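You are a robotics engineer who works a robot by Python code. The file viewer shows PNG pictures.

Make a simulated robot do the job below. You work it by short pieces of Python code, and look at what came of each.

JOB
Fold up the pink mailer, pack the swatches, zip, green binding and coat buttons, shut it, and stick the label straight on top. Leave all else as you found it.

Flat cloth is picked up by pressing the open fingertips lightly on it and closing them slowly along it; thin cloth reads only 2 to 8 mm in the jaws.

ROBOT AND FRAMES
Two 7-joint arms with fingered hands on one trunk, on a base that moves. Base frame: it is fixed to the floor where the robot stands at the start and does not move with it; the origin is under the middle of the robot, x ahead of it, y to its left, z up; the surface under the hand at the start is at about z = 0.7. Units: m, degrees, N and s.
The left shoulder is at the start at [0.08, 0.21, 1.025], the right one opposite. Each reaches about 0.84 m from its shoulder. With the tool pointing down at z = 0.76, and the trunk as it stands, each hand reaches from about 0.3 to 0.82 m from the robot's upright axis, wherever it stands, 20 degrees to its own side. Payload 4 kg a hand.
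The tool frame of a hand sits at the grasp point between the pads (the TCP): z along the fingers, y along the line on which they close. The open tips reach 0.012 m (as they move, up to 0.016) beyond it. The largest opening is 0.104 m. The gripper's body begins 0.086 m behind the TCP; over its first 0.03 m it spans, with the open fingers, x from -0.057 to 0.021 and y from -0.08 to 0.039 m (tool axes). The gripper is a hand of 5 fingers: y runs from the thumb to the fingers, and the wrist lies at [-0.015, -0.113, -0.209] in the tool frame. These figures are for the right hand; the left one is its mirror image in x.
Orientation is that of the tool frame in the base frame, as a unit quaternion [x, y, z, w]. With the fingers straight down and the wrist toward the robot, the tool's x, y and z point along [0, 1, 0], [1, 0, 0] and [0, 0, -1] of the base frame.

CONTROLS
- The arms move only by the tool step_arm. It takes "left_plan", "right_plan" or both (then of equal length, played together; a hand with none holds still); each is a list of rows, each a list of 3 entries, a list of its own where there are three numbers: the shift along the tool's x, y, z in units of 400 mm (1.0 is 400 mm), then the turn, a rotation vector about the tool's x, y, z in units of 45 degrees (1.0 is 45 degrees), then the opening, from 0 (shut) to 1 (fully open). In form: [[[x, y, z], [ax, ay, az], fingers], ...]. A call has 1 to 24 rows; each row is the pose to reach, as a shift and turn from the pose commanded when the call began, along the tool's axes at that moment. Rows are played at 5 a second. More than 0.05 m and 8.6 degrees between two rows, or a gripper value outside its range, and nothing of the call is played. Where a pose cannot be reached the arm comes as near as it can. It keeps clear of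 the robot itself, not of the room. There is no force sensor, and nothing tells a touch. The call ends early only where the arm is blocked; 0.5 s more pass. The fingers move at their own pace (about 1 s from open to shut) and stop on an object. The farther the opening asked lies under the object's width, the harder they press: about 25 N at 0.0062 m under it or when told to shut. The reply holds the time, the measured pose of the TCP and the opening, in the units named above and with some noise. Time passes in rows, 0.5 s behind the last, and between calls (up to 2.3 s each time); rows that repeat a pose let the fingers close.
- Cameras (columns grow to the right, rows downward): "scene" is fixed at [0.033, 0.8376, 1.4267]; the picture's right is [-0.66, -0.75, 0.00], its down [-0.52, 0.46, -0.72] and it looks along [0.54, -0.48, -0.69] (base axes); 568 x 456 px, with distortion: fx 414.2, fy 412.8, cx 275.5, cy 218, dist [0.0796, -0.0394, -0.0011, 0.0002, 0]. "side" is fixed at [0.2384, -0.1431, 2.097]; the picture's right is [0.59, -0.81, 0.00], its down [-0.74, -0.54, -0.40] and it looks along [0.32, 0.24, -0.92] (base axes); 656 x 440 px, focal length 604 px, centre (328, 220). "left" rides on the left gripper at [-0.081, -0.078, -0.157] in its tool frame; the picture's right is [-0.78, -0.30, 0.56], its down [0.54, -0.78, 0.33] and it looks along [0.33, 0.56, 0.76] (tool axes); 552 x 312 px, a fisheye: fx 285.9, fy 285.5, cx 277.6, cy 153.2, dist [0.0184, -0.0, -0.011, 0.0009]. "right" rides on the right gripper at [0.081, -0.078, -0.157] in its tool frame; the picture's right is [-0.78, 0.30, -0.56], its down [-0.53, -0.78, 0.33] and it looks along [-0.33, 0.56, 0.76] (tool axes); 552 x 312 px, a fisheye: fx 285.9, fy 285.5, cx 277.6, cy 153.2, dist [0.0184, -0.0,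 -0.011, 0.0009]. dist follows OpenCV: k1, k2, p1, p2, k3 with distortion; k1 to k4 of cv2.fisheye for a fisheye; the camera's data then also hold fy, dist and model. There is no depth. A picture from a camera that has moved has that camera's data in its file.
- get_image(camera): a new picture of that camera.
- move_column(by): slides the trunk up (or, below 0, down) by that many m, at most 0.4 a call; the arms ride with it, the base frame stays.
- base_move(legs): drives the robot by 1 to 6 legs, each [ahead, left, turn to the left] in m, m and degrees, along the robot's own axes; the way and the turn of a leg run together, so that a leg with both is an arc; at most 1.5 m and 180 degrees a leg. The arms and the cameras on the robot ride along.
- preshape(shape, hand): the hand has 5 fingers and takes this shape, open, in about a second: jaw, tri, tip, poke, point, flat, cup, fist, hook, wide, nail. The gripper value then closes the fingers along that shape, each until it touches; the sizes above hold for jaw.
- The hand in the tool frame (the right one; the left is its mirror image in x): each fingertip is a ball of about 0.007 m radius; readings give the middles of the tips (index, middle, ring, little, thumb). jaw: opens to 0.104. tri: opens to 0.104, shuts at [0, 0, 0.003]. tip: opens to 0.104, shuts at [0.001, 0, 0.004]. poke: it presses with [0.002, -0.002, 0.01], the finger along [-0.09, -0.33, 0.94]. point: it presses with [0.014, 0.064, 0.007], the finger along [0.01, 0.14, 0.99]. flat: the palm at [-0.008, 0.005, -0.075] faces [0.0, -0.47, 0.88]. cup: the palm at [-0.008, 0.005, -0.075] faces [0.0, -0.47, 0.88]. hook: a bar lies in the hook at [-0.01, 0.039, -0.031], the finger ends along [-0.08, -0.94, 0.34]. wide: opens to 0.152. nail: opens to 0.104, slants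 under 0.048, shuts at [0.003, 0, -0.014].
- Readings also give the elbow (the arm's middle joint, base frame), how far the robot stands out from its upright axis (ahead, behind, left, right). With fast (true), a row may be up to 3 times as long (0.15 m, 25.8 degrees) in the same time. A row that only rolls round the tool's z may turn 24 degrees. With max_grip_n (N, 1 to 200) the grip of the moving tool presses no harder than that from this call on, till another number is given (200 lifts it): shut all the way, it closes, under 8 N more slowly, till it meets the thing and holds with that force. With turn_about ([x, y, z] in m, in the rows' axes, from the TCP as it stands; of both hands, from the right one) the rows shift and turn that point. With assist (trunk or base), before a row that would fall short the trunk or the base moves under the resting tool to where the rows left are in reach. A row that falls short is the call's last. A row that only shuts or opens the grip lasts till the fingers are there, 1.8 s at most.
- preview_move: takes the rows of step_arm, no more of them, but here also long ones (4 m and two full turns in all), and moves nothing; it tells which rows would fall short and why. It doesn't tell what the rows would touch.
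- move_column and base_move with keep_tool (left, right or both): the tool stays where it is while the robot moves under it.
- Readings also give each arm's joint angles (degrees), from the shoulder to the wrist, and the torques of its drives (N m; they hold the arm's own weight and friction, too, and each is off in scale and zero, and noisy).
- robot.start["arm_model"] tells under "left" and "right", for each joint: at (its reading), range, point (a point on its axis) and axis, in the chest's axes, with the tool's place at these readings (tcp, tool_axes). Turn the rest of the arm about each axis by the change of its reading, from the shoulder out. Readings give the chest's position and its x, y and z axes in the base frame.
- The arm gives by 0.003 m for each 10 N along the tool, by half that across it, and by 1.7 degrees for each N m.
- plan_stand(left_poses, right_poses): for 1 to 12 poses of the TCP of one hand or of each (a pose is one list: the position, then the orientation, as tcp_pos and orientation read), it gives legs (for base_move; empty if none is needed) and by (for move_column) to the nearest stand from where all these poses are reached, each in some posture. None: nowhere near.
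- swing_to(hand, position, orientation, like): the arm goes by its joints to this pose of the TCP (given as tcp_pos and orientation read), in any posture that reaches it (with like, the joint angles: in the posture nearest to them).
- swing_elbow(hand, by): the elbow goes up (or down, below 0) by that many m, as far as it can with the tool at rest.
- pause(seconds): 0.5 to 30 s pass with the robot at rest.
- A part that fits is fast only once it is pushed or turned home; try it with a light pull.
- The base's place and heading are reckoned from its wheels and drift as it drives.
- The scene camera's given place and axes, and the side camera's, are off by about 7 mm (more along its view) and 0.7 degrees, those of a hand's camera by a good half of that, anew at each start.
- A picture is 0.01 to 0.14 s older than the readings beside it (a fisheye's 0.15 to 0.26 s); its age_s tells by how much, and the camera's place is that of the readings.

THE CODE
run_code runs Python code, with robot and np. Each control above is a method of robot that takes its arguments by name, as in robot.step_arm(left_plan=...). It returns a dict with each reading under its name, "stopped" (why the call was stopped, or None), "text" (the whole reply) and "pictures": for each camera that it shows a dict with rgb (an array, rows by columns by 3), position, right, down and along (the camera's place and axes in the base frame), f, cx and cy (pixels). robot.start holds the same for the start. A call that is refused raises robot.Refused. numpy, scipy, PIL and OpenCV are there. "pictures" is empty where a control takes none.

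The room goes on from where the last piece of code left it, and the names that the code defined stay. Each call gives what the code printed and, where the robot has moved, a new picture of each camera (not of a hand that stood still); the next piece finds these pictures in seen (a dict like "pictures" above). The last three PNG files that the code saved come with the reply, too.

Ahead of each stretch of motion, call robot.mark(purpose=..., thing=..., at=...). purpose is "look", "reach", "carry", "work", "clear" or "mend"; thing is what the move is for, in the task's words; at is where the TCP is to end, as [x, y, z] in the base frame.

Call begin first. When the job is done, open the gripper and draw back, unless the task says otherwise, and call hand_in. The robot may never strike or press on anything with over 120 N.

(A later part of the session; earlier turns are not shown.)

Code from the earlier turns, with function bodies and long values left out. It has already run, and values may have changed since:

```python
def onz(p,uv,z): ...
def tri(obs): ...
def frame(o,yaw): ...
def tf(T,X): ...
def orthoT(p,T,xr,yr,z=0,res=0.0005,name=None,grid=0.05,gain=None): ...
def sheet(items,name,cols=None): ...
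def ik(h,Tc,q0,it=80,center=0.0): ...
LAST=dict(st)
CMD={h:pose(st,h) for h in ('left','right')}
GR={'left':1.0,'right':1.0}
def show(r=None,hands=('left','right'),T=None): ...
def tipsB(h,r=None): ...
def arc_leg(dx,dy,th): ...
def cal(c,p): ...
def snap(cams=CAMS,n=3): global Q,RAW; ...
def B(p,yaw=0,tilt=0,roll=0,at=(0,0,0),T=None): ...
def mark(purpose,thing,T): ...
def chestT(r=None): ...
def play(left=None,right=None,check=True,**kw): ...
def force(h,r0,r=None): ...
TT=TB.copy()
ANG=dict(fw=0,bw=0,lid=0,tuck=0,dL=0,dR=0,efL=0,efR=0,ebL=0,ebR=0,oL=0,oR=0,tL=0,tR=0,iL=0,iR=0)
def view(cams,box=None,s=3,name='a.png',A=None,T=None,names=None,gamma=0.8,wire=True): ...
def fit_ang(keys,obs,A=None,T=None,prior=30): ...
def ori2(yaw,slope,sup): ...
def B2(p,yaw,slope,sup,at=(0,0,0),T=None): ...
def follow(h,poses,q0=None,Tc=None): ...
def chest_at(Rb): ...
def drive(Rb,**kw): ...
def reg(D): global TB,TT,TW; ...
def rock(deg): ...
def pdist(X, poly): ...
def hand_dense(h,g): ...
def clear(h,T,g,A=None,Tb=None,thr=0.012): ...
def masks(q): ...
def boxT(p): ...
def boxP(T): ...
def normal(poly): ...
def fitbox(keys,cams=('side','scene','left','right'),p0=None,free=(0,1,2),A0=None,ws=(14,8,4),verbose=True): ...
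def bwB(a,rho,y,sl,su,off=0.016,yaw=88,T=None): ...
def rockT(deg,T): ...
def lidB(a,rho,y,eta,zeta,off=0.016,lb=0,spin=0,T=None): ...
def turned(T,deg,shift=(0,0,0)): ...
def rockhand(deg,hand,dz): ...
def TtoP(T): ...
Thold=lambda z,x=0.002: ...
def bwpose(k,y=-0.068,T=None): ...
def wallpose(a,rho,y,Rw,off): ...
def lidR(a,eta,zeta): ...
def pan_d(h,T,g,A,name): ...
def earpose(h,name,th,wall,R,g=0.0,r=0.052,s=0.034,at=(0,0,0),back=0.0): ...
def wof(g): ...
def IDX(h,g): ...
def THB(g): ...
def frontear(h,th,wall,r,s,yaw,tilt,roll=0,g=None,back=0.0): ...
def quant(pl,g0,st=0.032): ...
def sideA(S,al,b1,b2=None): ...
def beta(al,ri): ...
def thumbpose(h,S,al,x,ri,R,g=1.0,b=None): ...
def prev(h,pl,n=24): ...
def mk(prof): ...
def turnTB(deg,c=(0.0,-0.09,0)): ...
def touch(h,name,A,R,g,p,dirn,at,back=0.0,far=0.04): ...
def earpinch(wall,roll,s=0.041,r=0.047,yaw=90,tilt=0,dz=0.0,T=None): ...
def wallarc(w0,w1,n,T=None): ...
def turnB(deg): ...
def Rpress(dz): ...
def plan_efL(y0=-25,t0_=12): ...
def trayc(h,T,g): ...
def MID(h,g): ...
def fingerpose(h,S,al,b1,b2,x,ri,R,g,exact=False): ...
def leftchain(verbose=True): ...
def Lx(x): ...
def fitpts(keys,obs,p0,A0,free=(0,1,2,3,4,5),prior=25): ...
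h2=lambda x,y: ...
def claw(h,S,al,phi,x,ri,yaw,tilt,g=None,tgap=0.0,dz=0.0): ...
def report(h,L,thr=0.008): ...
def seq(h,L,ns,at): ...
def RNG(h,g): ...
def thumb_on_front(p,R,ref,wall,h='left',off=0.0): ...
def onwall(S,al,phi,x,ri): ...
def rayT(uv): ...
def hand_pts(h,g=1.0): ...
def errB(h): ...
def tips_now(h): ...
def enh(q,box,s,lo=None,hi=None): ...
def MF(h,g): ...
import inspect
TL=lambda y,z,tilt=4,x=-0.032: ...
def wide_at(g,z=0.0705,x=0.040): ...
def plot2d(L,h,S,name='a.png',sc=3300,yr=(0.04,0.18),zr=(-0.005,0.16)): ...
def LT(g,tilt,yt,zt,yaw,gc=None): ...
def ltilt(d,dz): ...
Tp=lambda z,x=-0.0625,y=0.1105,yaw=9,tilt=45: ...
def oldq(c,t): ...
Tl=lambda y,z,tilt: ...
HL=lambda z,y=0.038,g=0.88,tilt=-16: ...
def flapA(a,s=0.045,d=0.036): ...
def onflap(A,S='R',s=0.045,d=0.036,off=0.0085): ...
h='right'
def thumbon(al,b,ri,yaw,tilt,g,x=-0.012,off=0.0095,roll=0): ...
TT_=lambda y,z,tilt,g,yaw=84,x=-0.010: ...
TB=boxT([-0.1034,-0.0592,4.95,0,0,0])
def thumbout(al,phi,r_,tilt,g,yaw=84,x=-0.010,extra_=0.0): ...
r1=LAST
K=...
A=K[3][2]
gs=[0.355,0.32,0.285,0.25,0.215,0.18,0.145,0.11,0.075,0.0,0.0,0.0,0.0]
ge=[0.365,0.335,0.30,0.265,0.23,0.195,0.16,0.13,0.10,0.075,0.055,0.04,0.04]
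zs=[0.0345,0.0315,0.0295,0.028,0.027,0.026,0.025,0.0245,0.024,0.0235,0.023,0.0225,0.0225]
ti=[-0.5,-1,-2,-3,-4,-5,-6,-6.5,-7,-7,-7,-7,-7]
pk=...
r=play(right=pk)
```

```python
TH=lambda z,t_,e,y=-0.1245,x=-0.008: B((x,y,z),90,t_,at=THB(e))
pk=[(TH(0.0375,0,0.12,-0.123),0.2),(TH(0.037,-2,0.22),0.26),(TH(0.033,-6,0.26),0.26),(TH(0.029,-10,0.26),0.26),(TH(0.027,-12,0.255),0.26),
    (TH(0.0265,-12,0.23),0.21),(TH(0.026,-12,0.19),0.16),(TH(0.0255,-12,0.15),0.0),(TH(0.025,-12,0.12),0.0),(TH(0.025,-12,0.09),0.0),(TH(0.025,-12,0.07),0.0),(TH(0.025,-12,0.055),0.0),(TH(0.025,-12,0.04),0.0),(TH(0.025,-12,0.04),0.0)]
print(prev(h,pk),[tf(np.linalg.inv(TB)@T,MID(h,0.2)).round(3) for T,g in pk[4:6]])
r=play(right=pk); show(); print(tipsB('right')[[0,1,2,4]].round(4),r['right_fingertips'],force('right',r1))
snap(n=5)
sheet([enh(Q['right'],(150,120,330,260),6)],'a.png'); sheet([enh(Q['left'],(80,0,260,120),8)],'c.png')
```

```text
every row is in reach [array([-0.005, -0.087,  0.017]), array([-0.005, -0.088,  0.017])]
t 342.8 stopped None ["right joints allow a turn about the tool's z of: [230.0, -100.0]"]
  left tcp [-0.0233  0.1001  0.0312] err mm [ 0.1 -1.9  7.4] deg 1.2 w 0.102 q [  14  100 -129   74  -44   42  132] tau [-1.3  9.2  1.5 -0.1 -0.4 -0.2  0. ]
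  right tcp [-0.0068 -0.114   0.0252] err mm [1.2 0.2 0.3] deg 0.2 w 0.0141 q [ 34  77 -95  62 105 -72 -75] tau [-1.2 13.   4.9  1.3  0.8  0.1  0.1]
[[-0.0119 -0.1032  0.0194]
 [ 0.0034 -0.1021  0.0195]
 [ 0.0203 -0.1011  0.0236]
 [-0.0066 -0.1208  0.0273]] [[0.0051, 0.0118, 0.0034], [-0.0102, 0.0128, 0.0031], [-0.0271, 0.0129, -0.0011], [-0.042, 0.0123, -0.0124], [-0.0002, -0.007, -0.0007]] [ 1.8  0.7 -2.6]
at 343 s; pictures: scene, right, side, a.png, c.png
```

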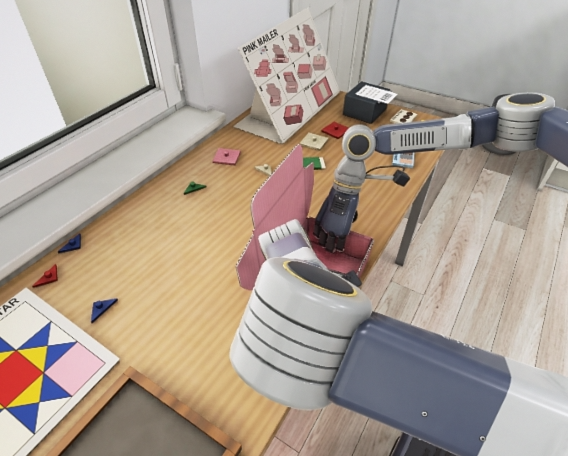

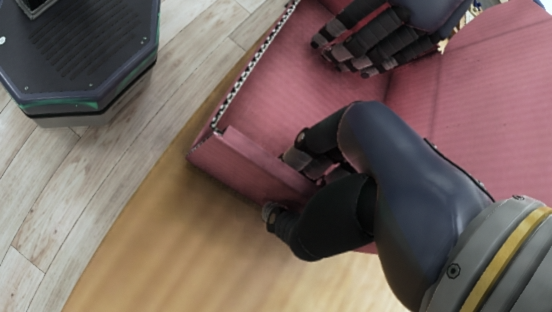

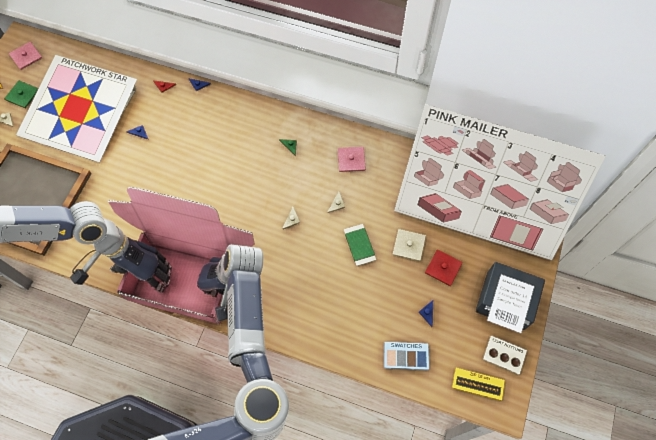

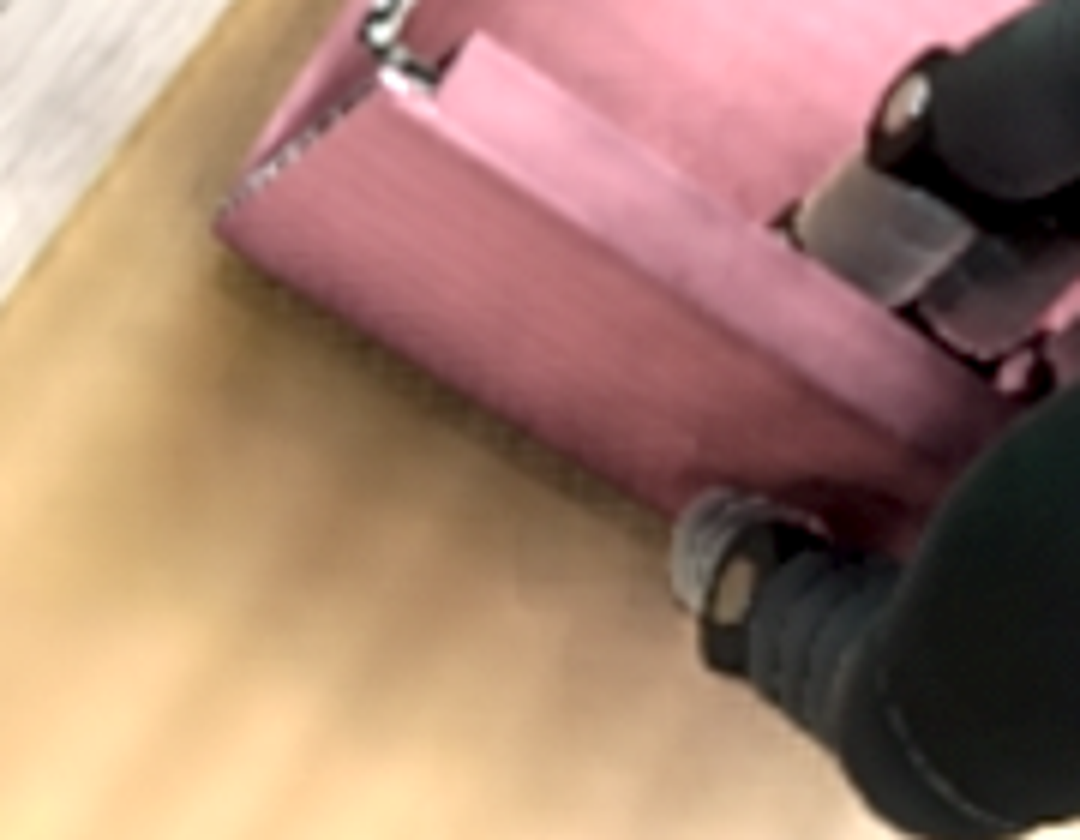

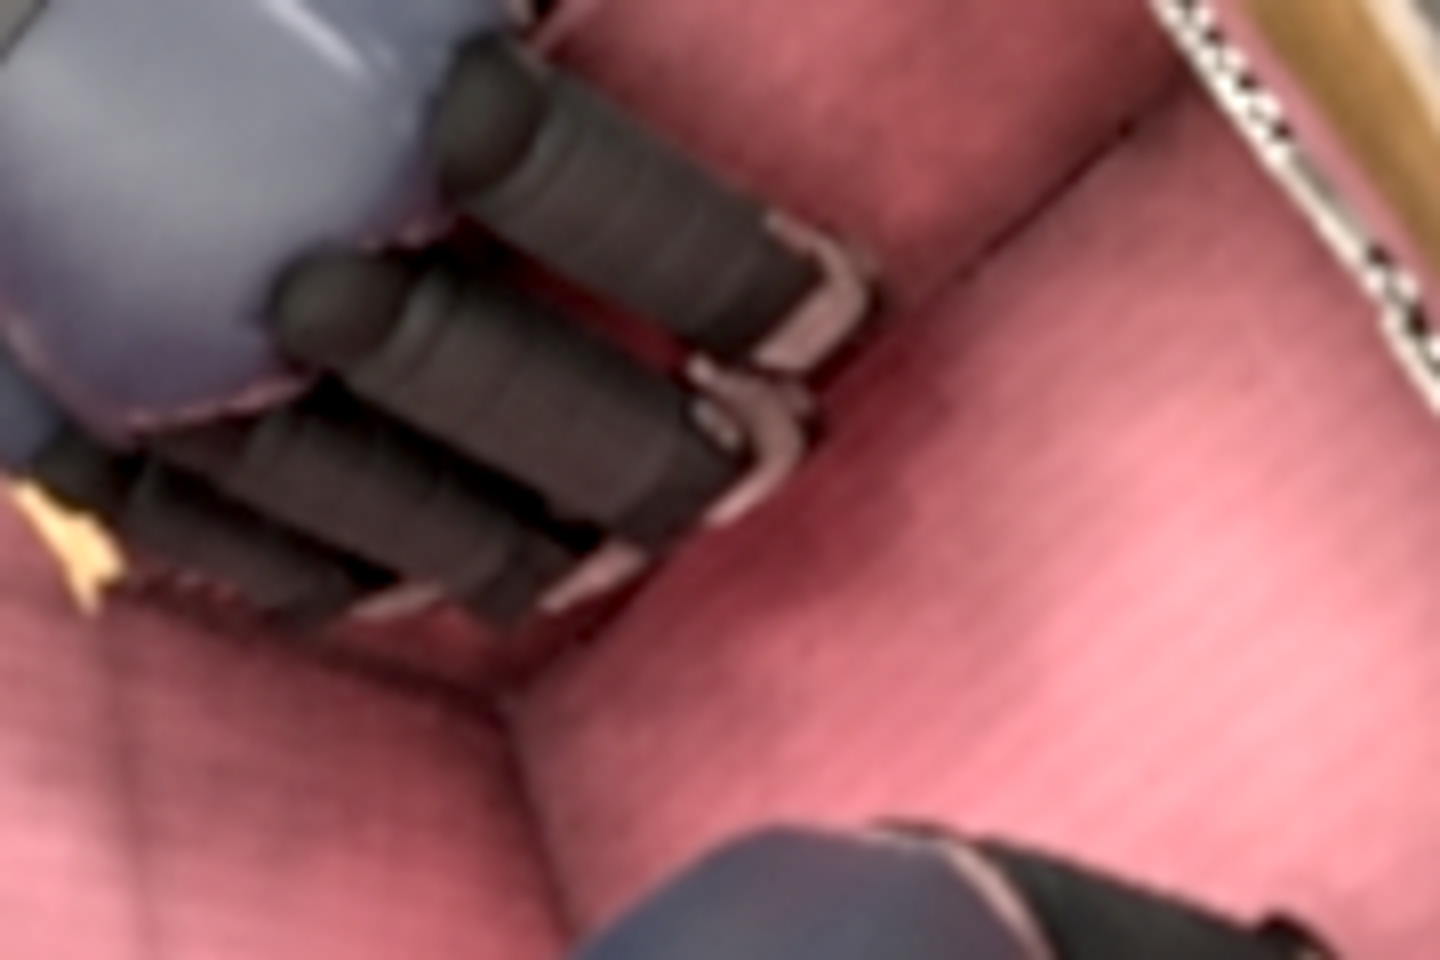

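```python
pk=[(TH(0.021,-13,0.04),0.0),(TH(0.018,-14.5,0.04),0.0),(TH(0.016,-15.5,0.04),0.0),(TH(0.016,-15.5,0.04),0.0)]
r=play(right=pk); show(hands=['right']); print(tipsB('right')[[0,1,2,4]].round(4),force('right',r1))
snap(cams=('left','right'),n=4); a1=enh(Q['left'],(170,0,250,60),9,lo=10,hi=150)
pk=[(B((-0.008,y,z),90,t_),g) for y,z,t_,g in ((-0.1135,0.020,-13,0.0),(-0.113,0.025,-11,0.12),(-0.112,0.028,-7,0.22),(-0.1115,0.033,-3,0.33),(-0.1115,0.040,0,0.4))]
mark('clear','right side wall of the pink mailer',pk[-1][0])
r=play(right=pk); show(hands=['right']); print(tipsB('right')[[0,1,2,4]].round(4))
snap(n=5)
sheet([a1,enh(Q['left'],(170,0,250,60),9,lo=10,hi=150)],'b.png')
sheet([enh(Q['right'],(150,100,330,260),6)],'a.png'); sheet([enh(Q['left'],(80,0,260,120),8)],'c.png')
```

```text
t 343.9 stopped None ["right joints allow a turn about the tool's z of: [180.0, -100.0]"]
  right tcp [-0.0071 -0.1122  0.0239] err mm [0.9 2.1 8.6] deg 0.6 w 0.0141 q [ 33  77 -96  63 102 -71 -73] tau [-2.   7.   0.2 -0.  -0.4  0.7 -0.1]
[[-0.0121 -0.103   0.018 ]
 [ 0.0036 -0.102   0.0194]
 [ 0.0197 -0.1001  0.0221]
 [-0.0075 -0.1203  0.0251]] [  5.    1.5 -21.8]
t 345.4 stopped None ["right joints allow a turn about the tool's z of: [240.0, -90.0]"]
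  right tcp [-0.0062 -0.1103  0.0416] err mm [1.8 1.2 1.6] deg 0.2 w 0.038 q [ 38  73 -89  59 112 -75 -84] tau [-0.8 13.5  5.3  0.9  0.8 -0.  -0. ]
[[-0.0105 -0.0846  0.0379]
 [ 0.0044 -0.0841  0.0384]
 [ 0.0199 -0.0853  0.0416]
 [-0.0069 -0.1394  0.0397]]
at 345 s; pictures: scene, right, side, b.png, a.png, c.png
```

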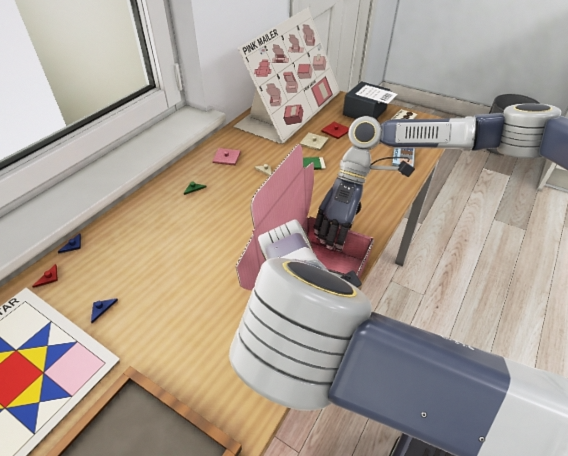

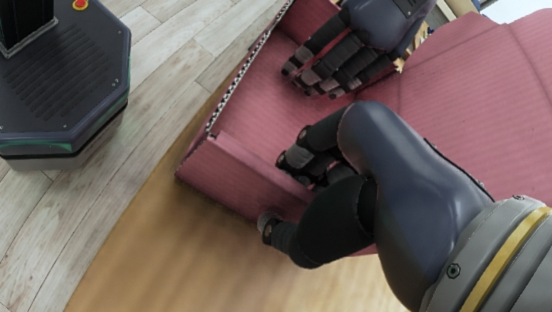

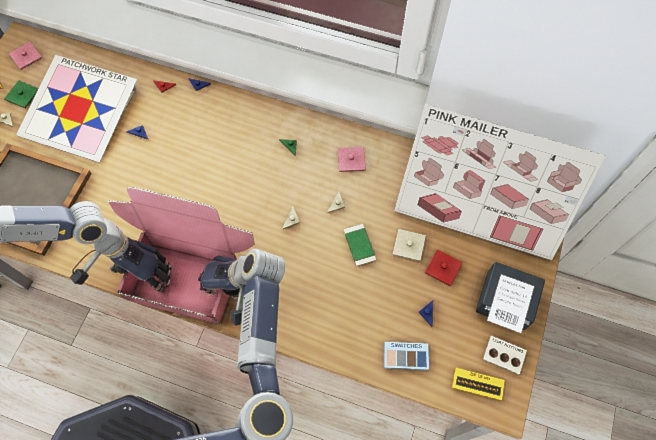

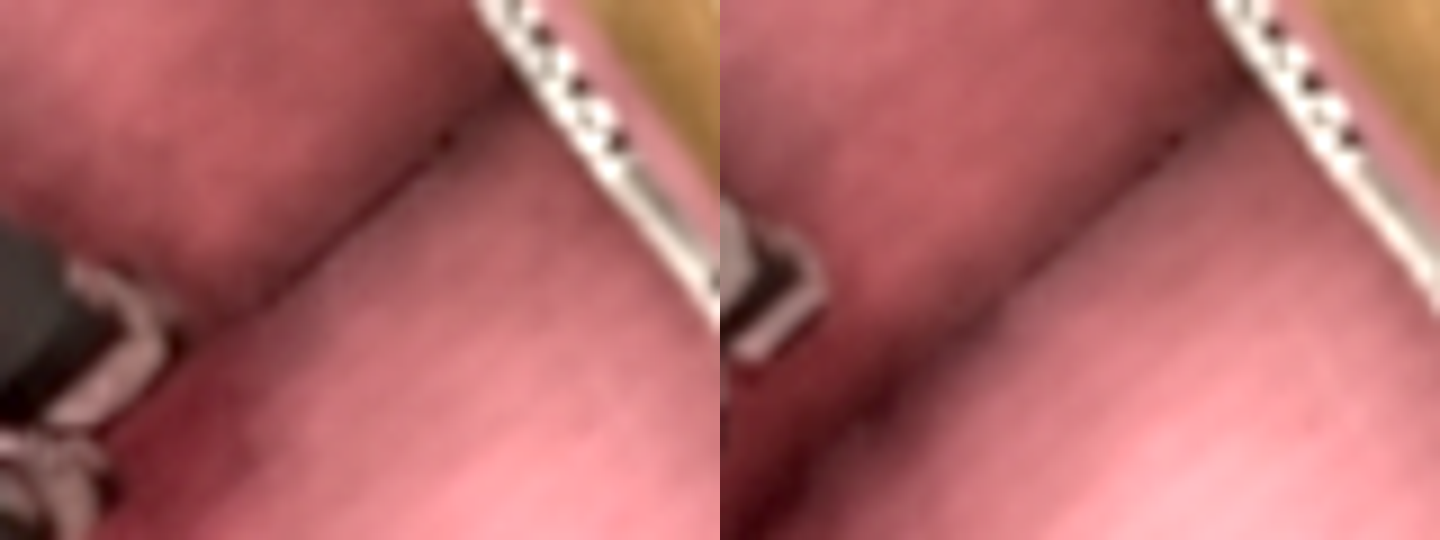

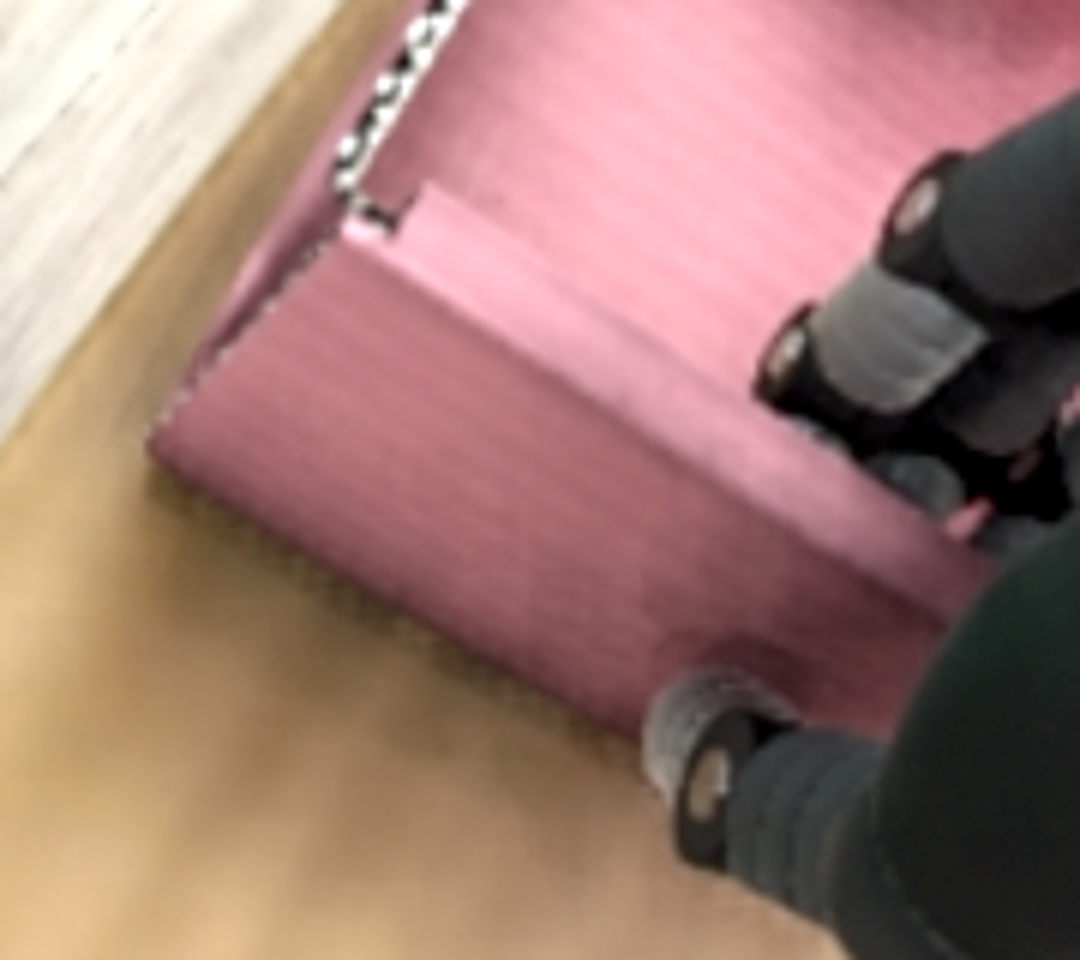

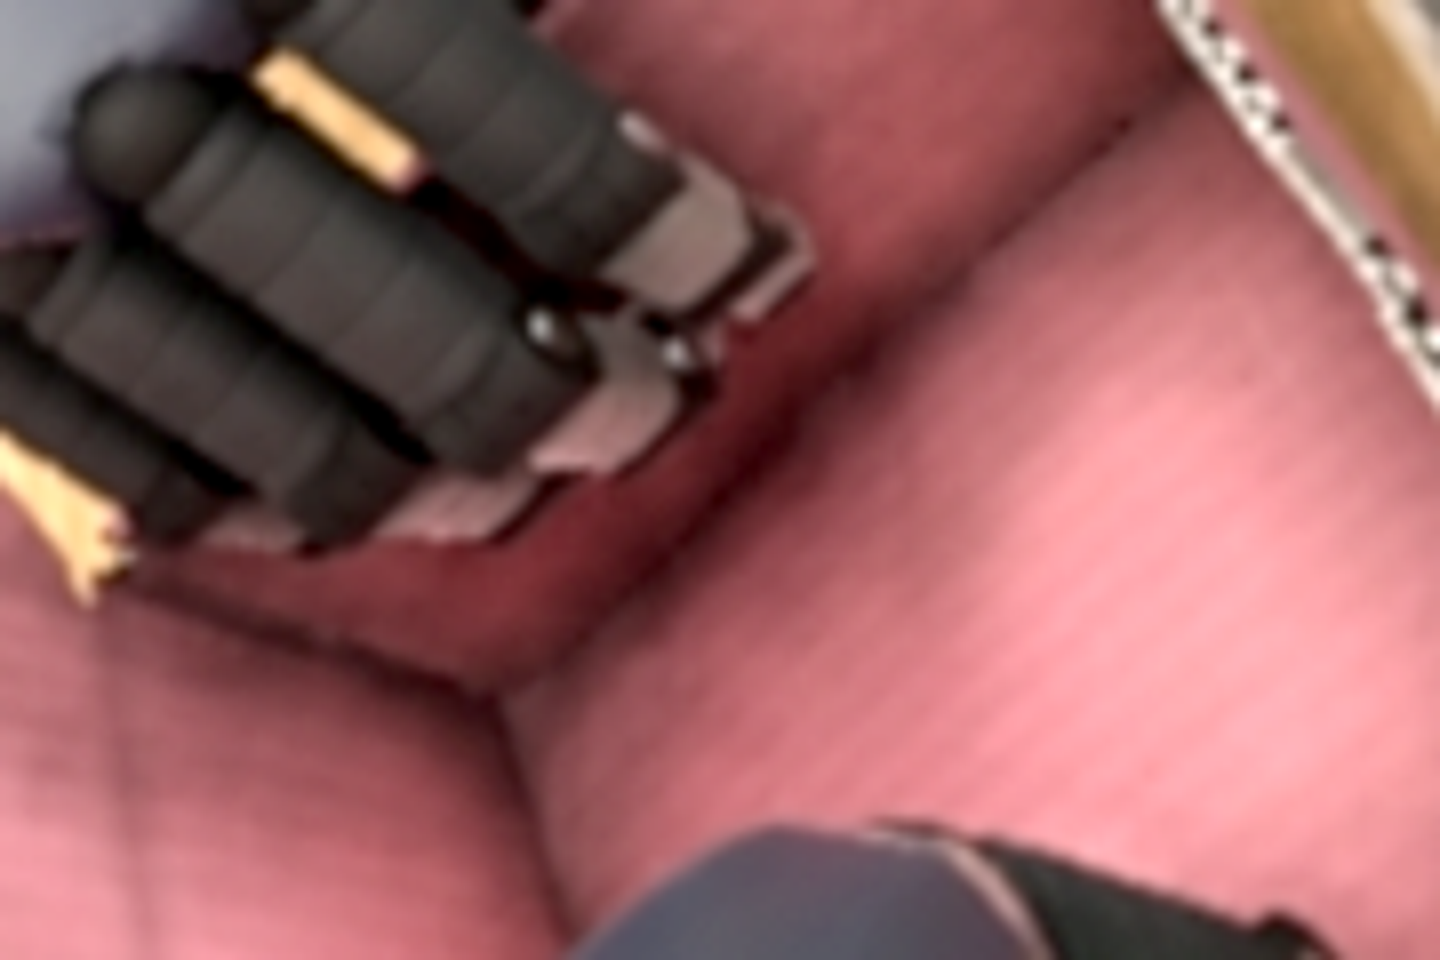

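```python
ANG.update(oR=89,tR=62,iR=117,oL=89)
snap(n=8)
sheet([enh(Q['side'],(370,325,450,385),8),enh(Q['side'],(440,325,540,410),8)],'a.png')
sheet([enh(Q['scene'],(335,85,450,175),10),enh(Q['scene'],(285,145,340,180),10)],'b.png')
sheet([enh(Q['side'],(330,215,390,275),10),enh(Q['side'],(470,255,555,340),9)],'c.png')
```

```text
at 345 s; pictures: a.png, b.png, c.png
```

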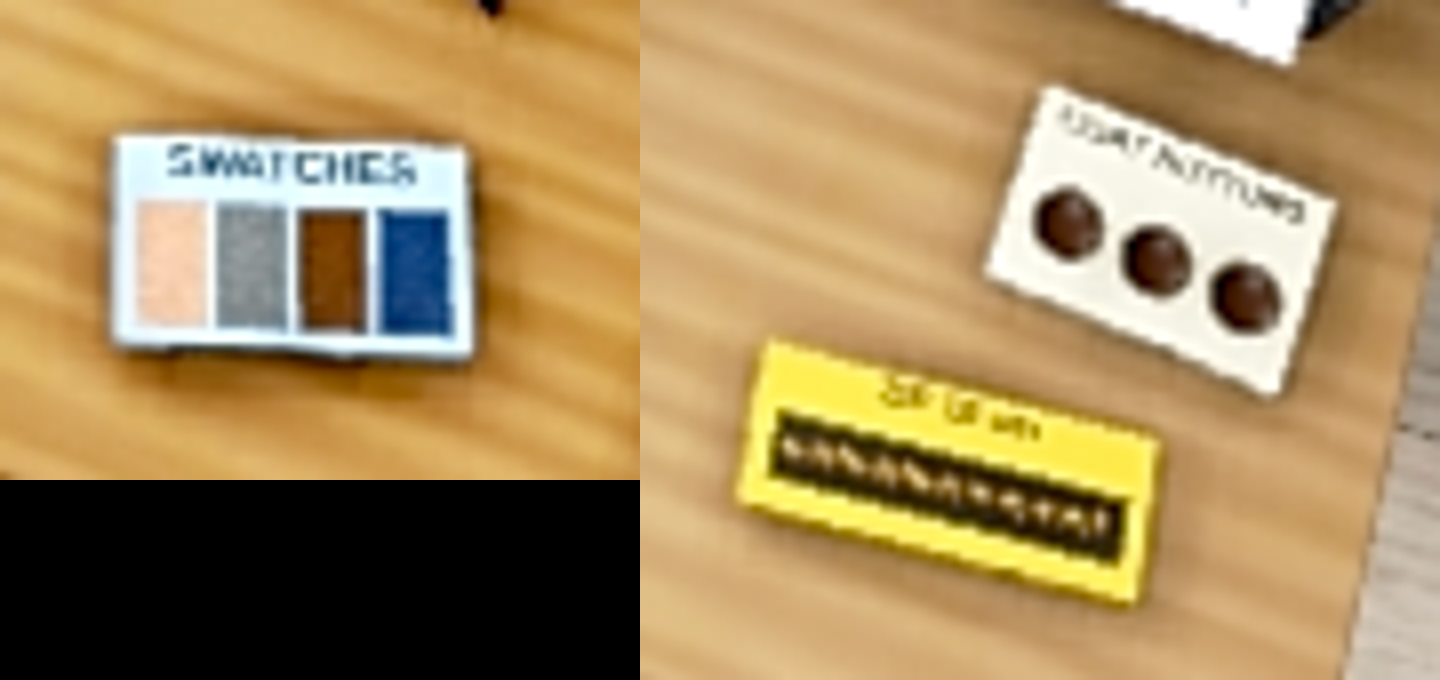

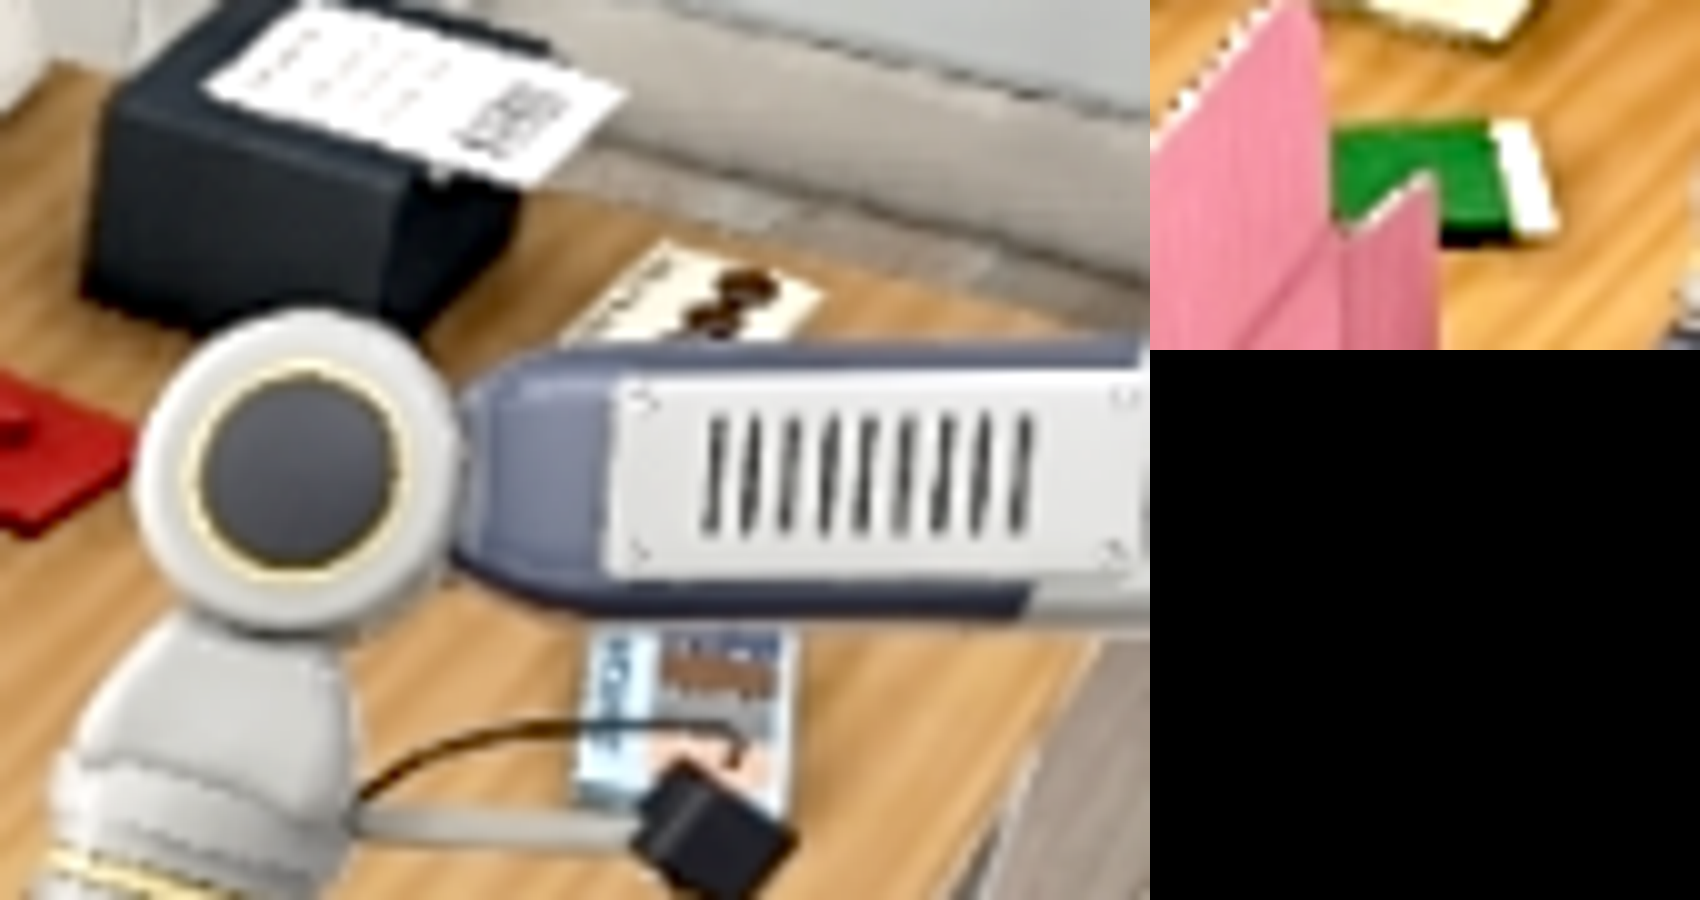

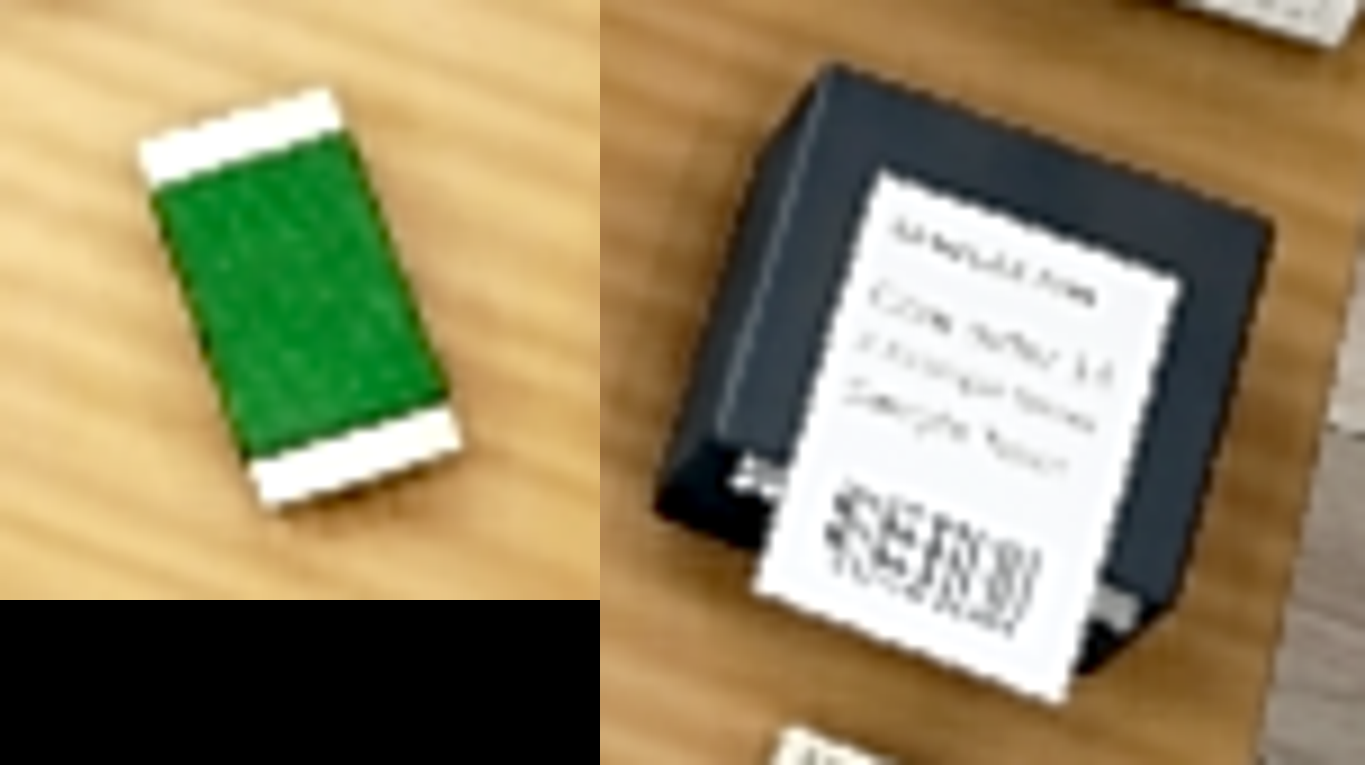

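```python
S0=cal('scene',robot.start['pictures']['scene'])
sheet([enh(S0,(385,100,445,175),12),enh(S0,(280,148,335,180),14)],'b.png'); sheet([enh(S0,(335,75,405,130),14)],'a.png')
```

```text
at 345 s; pictures: b.png, a.png
```

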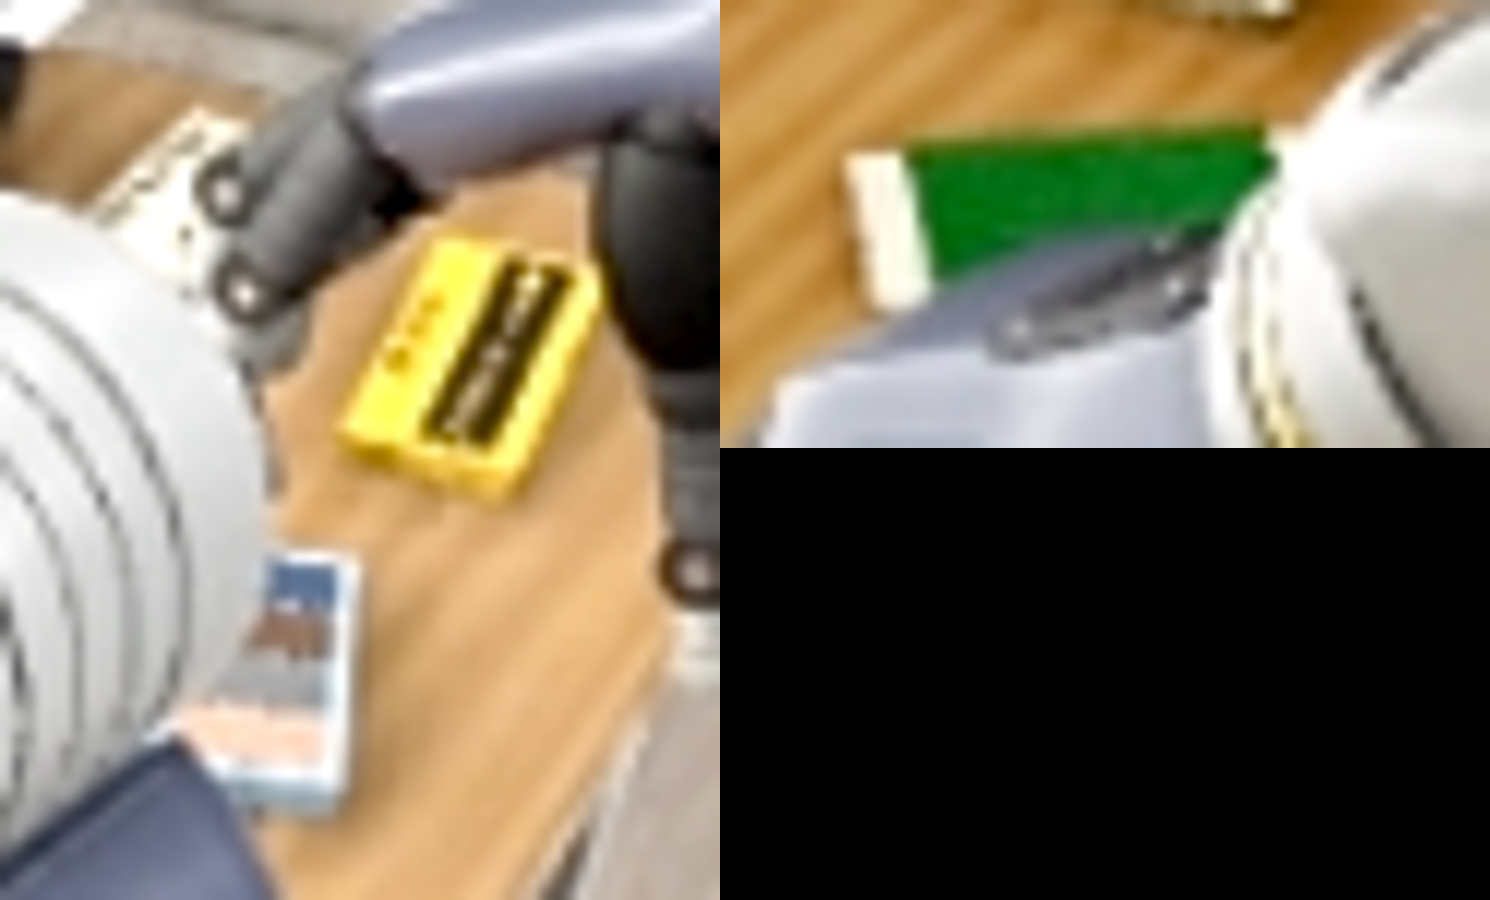

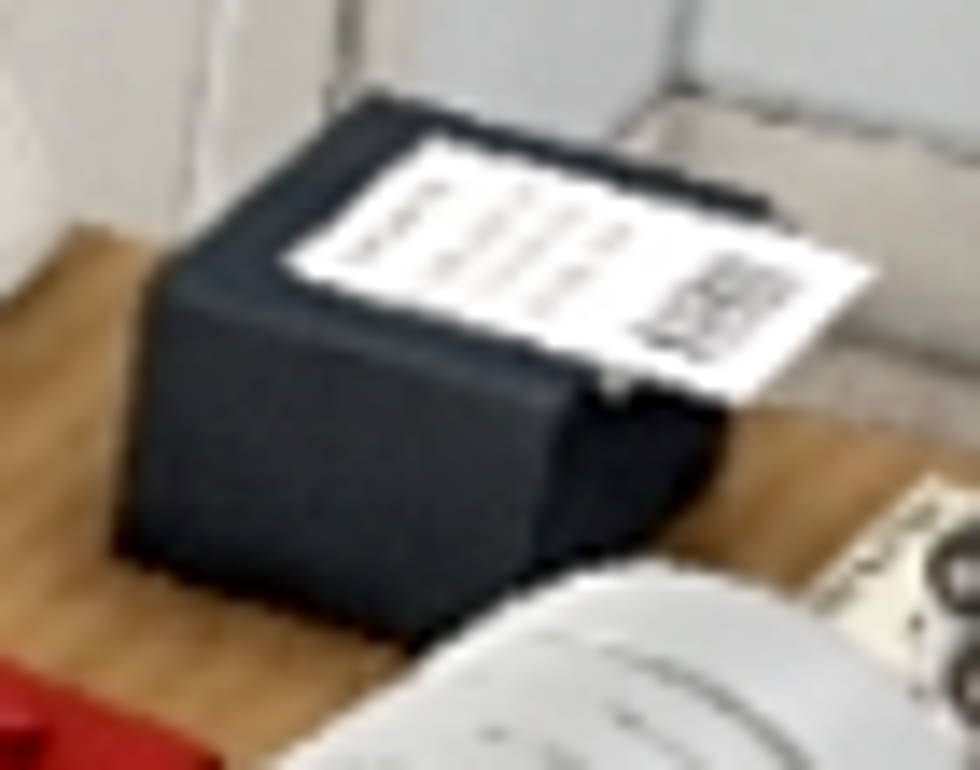

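```python
px=lambda o,s,u,v,dx=0:(o[0]+(u-dx)/s-.5,o[1]+v/s-.5)
TTi=np.linalg.inv(TT); sd=Q['side']
C={'swatches':[px((370,325),8,*u) for u in ((112,133),(472,147),(474,358),(112,343))],
   'zip':[px((440,325),8,*u,dx=640) for u in ((768,338),(1165,437),(1135,606),(734,500))],
   'buttons':[px((440,325),8,*u,dx=640) for u in ((1045,84),(1338,202),(1278,400),(983,271))],
   'green':[px((330,215),10,*u) for u in ((135,146),(330,86),(464,445),(268,505))],
   'label':[px((470,255),9,*u,dx=600) for u in ((880,170),(1182,277),(1062,706),(752,592))]}
for nm,i,u in (('swatches',2,px((385,100),12,360,555)),('swatches',3,px((385,100),12,345,785)),('zip',0,px((385,100),12,338,425)),('zip',1,px((385,100),12,432,234)),('zip',3,px((385,100),12,515,475)),('buttons',1,px((335,85),10,668,238)),('buttons',2,px((335,85),10,828,292)),
               ('green',1,px((280,148),14,845,155,720)),('green',0,px((280,148),14,875,312,720)),('green',2,px((285,145),10,1528,120,1150)),('green',3,px((285,145),10,1562,228,1150)),
               ('label',0,px((335,75),14,278,263)),('label',1,px((335,75),14,436,136)),('label',2,px((335,75),14,885,268)),('label',3,px((335,75),14,738,408))):
    x,e=tri([(sd,C[nm][i]),(S0,u)]); print(nm,i,tf(TTi,x).round(4),e)
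```

```text
swatches 2 [-0.1074 -0.6711  0.01  ] [array([-0. ,  0.1]), array([-0.1, -0. ])]
swatches 3 [-0.1373 -0.5736  0.0107] [array([-0.,  0.]), array([-0., -0.])]
zip 0 [-0.0822 -0.7266  0.01  ] [array([-0. ,  0.2]), array([-0.1, -0.1])]
zip 1 [-0.0705 -0.8391  0.0064] [array([-0. ,  0.1]), array([-0.1, -0. ])]
zip 3 [-0.1281 -0.7292  0.0087] [array([-0. ,  0.2]), array([-0.1, -0. ])]
buttons 1 [ 0.0084 -0.8704  0.0089] [array([-0.1,  0.7]), array([-0.4, -0.2])]
buttons 2 [-0.0501 -0.8667  0.0066] [array([-0. ,  0.2]), array([-0.1, -0. ])]
green 1 [ 0.186  -0.4176  0.0056] [array([-0.,  0.]), array([-0., -0.])]
green 0 [ 0.1548 -0.3767  0.0031] [array([-0. ,  0.3]), array([-0.2, -0.1])]
green 2 [ 0.1053 -0.4784  0.0072] [array([-0. ,  0.2]), array([-0.1, -0.1])]
green 3 [ 0.0742 -0.4383  0.0056] [array([-0.1,  0.6]), array([-0.5, -0.3])]
label 0 [ 0.1419 -0.7615  0.0755] [array([-0. ,  0.2]), array([-0.1, -0.1])]
label 1 [ 0.1377 -0.8397  0.0762] [array([-0.1,  0.8]), array([-0.5, -0.3])]
label 2 [ 0.0217 -0.8349  0.0741] [array([-0.1,  0.4]), array([-0.3, -0.1])]
label 3 [ 0.0257 -0.757   0.0727] [array([ 0., -0.]), array([0., 0.])]
at 345 s; pictures: none, as the robot has not moved
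```

```python
HT={'swatches':0.0105,'zip':0.009,'buttons':0.0075,'green':0.006,'label':0.0745}; G={}
for nm,cs in C.items():
    zt=tf(TT,[0,-0.6,HT[nm]])[2]; X=np.array([tf(TTi,onz(sd,u,zt)) for u in cs]); c=X.mean(0)
    e1=(X[1]-X[0]+X[2]-X[3])/2; e2=(X[0]-X[3]+X[1]-X[2])/2
    yaw=(np.degrees(np.arctan2(e2[1],e2[0]))*np.linalg.norm(e2)+(np.degrees(np.arctan2(e1[1],e1[0]))+90)*np.linalg.norm(e1))/(np.linalg.norm(e1)+np.linalg.norm(e2))
    G[nm]=dict(c=c,yaw=yaw,w=np.linalg.norm(e1),d=np.linalg.norm(e2)); print(nm,c.round(4),'yaw %.1f  across %.4f  along %.4f'%(yaw,G[nm]['w'],G[nm]['d']))
x,y,hd=LAST['robot x, y, heading']; Rb0=frame([x,y,0],hd); print((TTi@Rb0).round(3), (np.linalg.inv(Rb0)@TB).round(3))
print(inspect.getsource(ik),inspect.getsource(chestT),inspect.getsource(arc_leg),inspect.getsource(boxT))
orthoT(sd,TT,(-0.25,0.4),(-0.95,0.15),0.0,0.0006,'a.png')
```

```text
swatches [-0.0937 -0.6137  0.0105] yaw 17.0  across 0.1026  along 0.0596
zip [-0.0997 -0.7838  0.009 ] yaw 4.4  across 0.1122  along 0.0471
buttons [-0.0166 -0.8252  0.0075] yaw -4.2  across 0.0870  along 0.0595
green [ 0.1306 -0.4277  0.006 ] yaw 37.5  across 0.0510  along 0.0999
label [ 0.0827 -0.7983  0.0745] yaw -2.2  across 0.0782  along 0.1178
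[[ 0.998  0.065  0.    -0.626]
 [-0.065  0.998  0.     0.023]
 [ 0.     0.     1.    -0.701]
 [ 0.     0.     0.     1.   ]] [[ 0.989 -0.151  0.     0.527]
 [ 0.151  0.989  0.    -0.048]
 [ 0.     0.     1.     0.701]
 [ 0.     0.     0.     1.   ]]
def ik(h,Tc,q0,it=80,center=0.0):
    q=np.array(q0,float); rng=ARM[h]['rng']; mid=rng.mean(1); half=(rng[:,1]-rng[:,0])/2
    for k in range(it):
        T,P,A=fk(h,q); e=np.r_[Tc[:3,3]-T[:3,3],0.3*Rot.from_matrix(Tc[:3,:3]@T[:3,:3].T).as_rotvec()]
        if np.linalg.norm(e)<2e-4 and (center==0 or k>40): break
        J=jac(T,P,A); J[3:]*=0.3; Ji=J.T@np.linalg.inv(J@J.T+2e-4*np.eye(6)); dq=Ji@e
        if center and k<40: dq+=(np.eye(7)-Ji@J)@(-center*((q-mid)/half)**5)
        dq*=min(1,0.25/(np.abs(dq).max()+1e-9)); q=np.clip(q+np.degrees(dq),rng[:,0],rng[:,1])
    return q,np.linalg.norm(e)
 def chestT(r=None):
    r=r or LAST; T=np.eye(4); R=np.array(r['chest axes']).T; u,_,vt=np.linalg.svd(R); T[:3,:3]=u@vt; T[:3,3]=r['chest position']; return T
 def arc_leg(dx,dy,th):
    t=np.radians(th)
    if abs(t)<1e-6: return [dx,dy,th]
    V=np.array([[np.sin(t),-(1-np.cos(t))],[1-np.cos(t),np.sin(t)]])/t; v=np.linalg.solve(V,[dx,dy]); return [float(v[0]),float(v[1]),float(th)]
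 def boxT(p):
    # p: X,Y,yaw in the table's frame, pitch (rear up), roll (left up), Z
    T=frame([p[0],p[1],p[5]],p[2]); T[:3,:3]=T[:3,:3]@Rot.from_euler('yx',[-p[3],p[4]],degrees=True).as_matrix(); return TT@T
at 345 s; pictures: a.png
```

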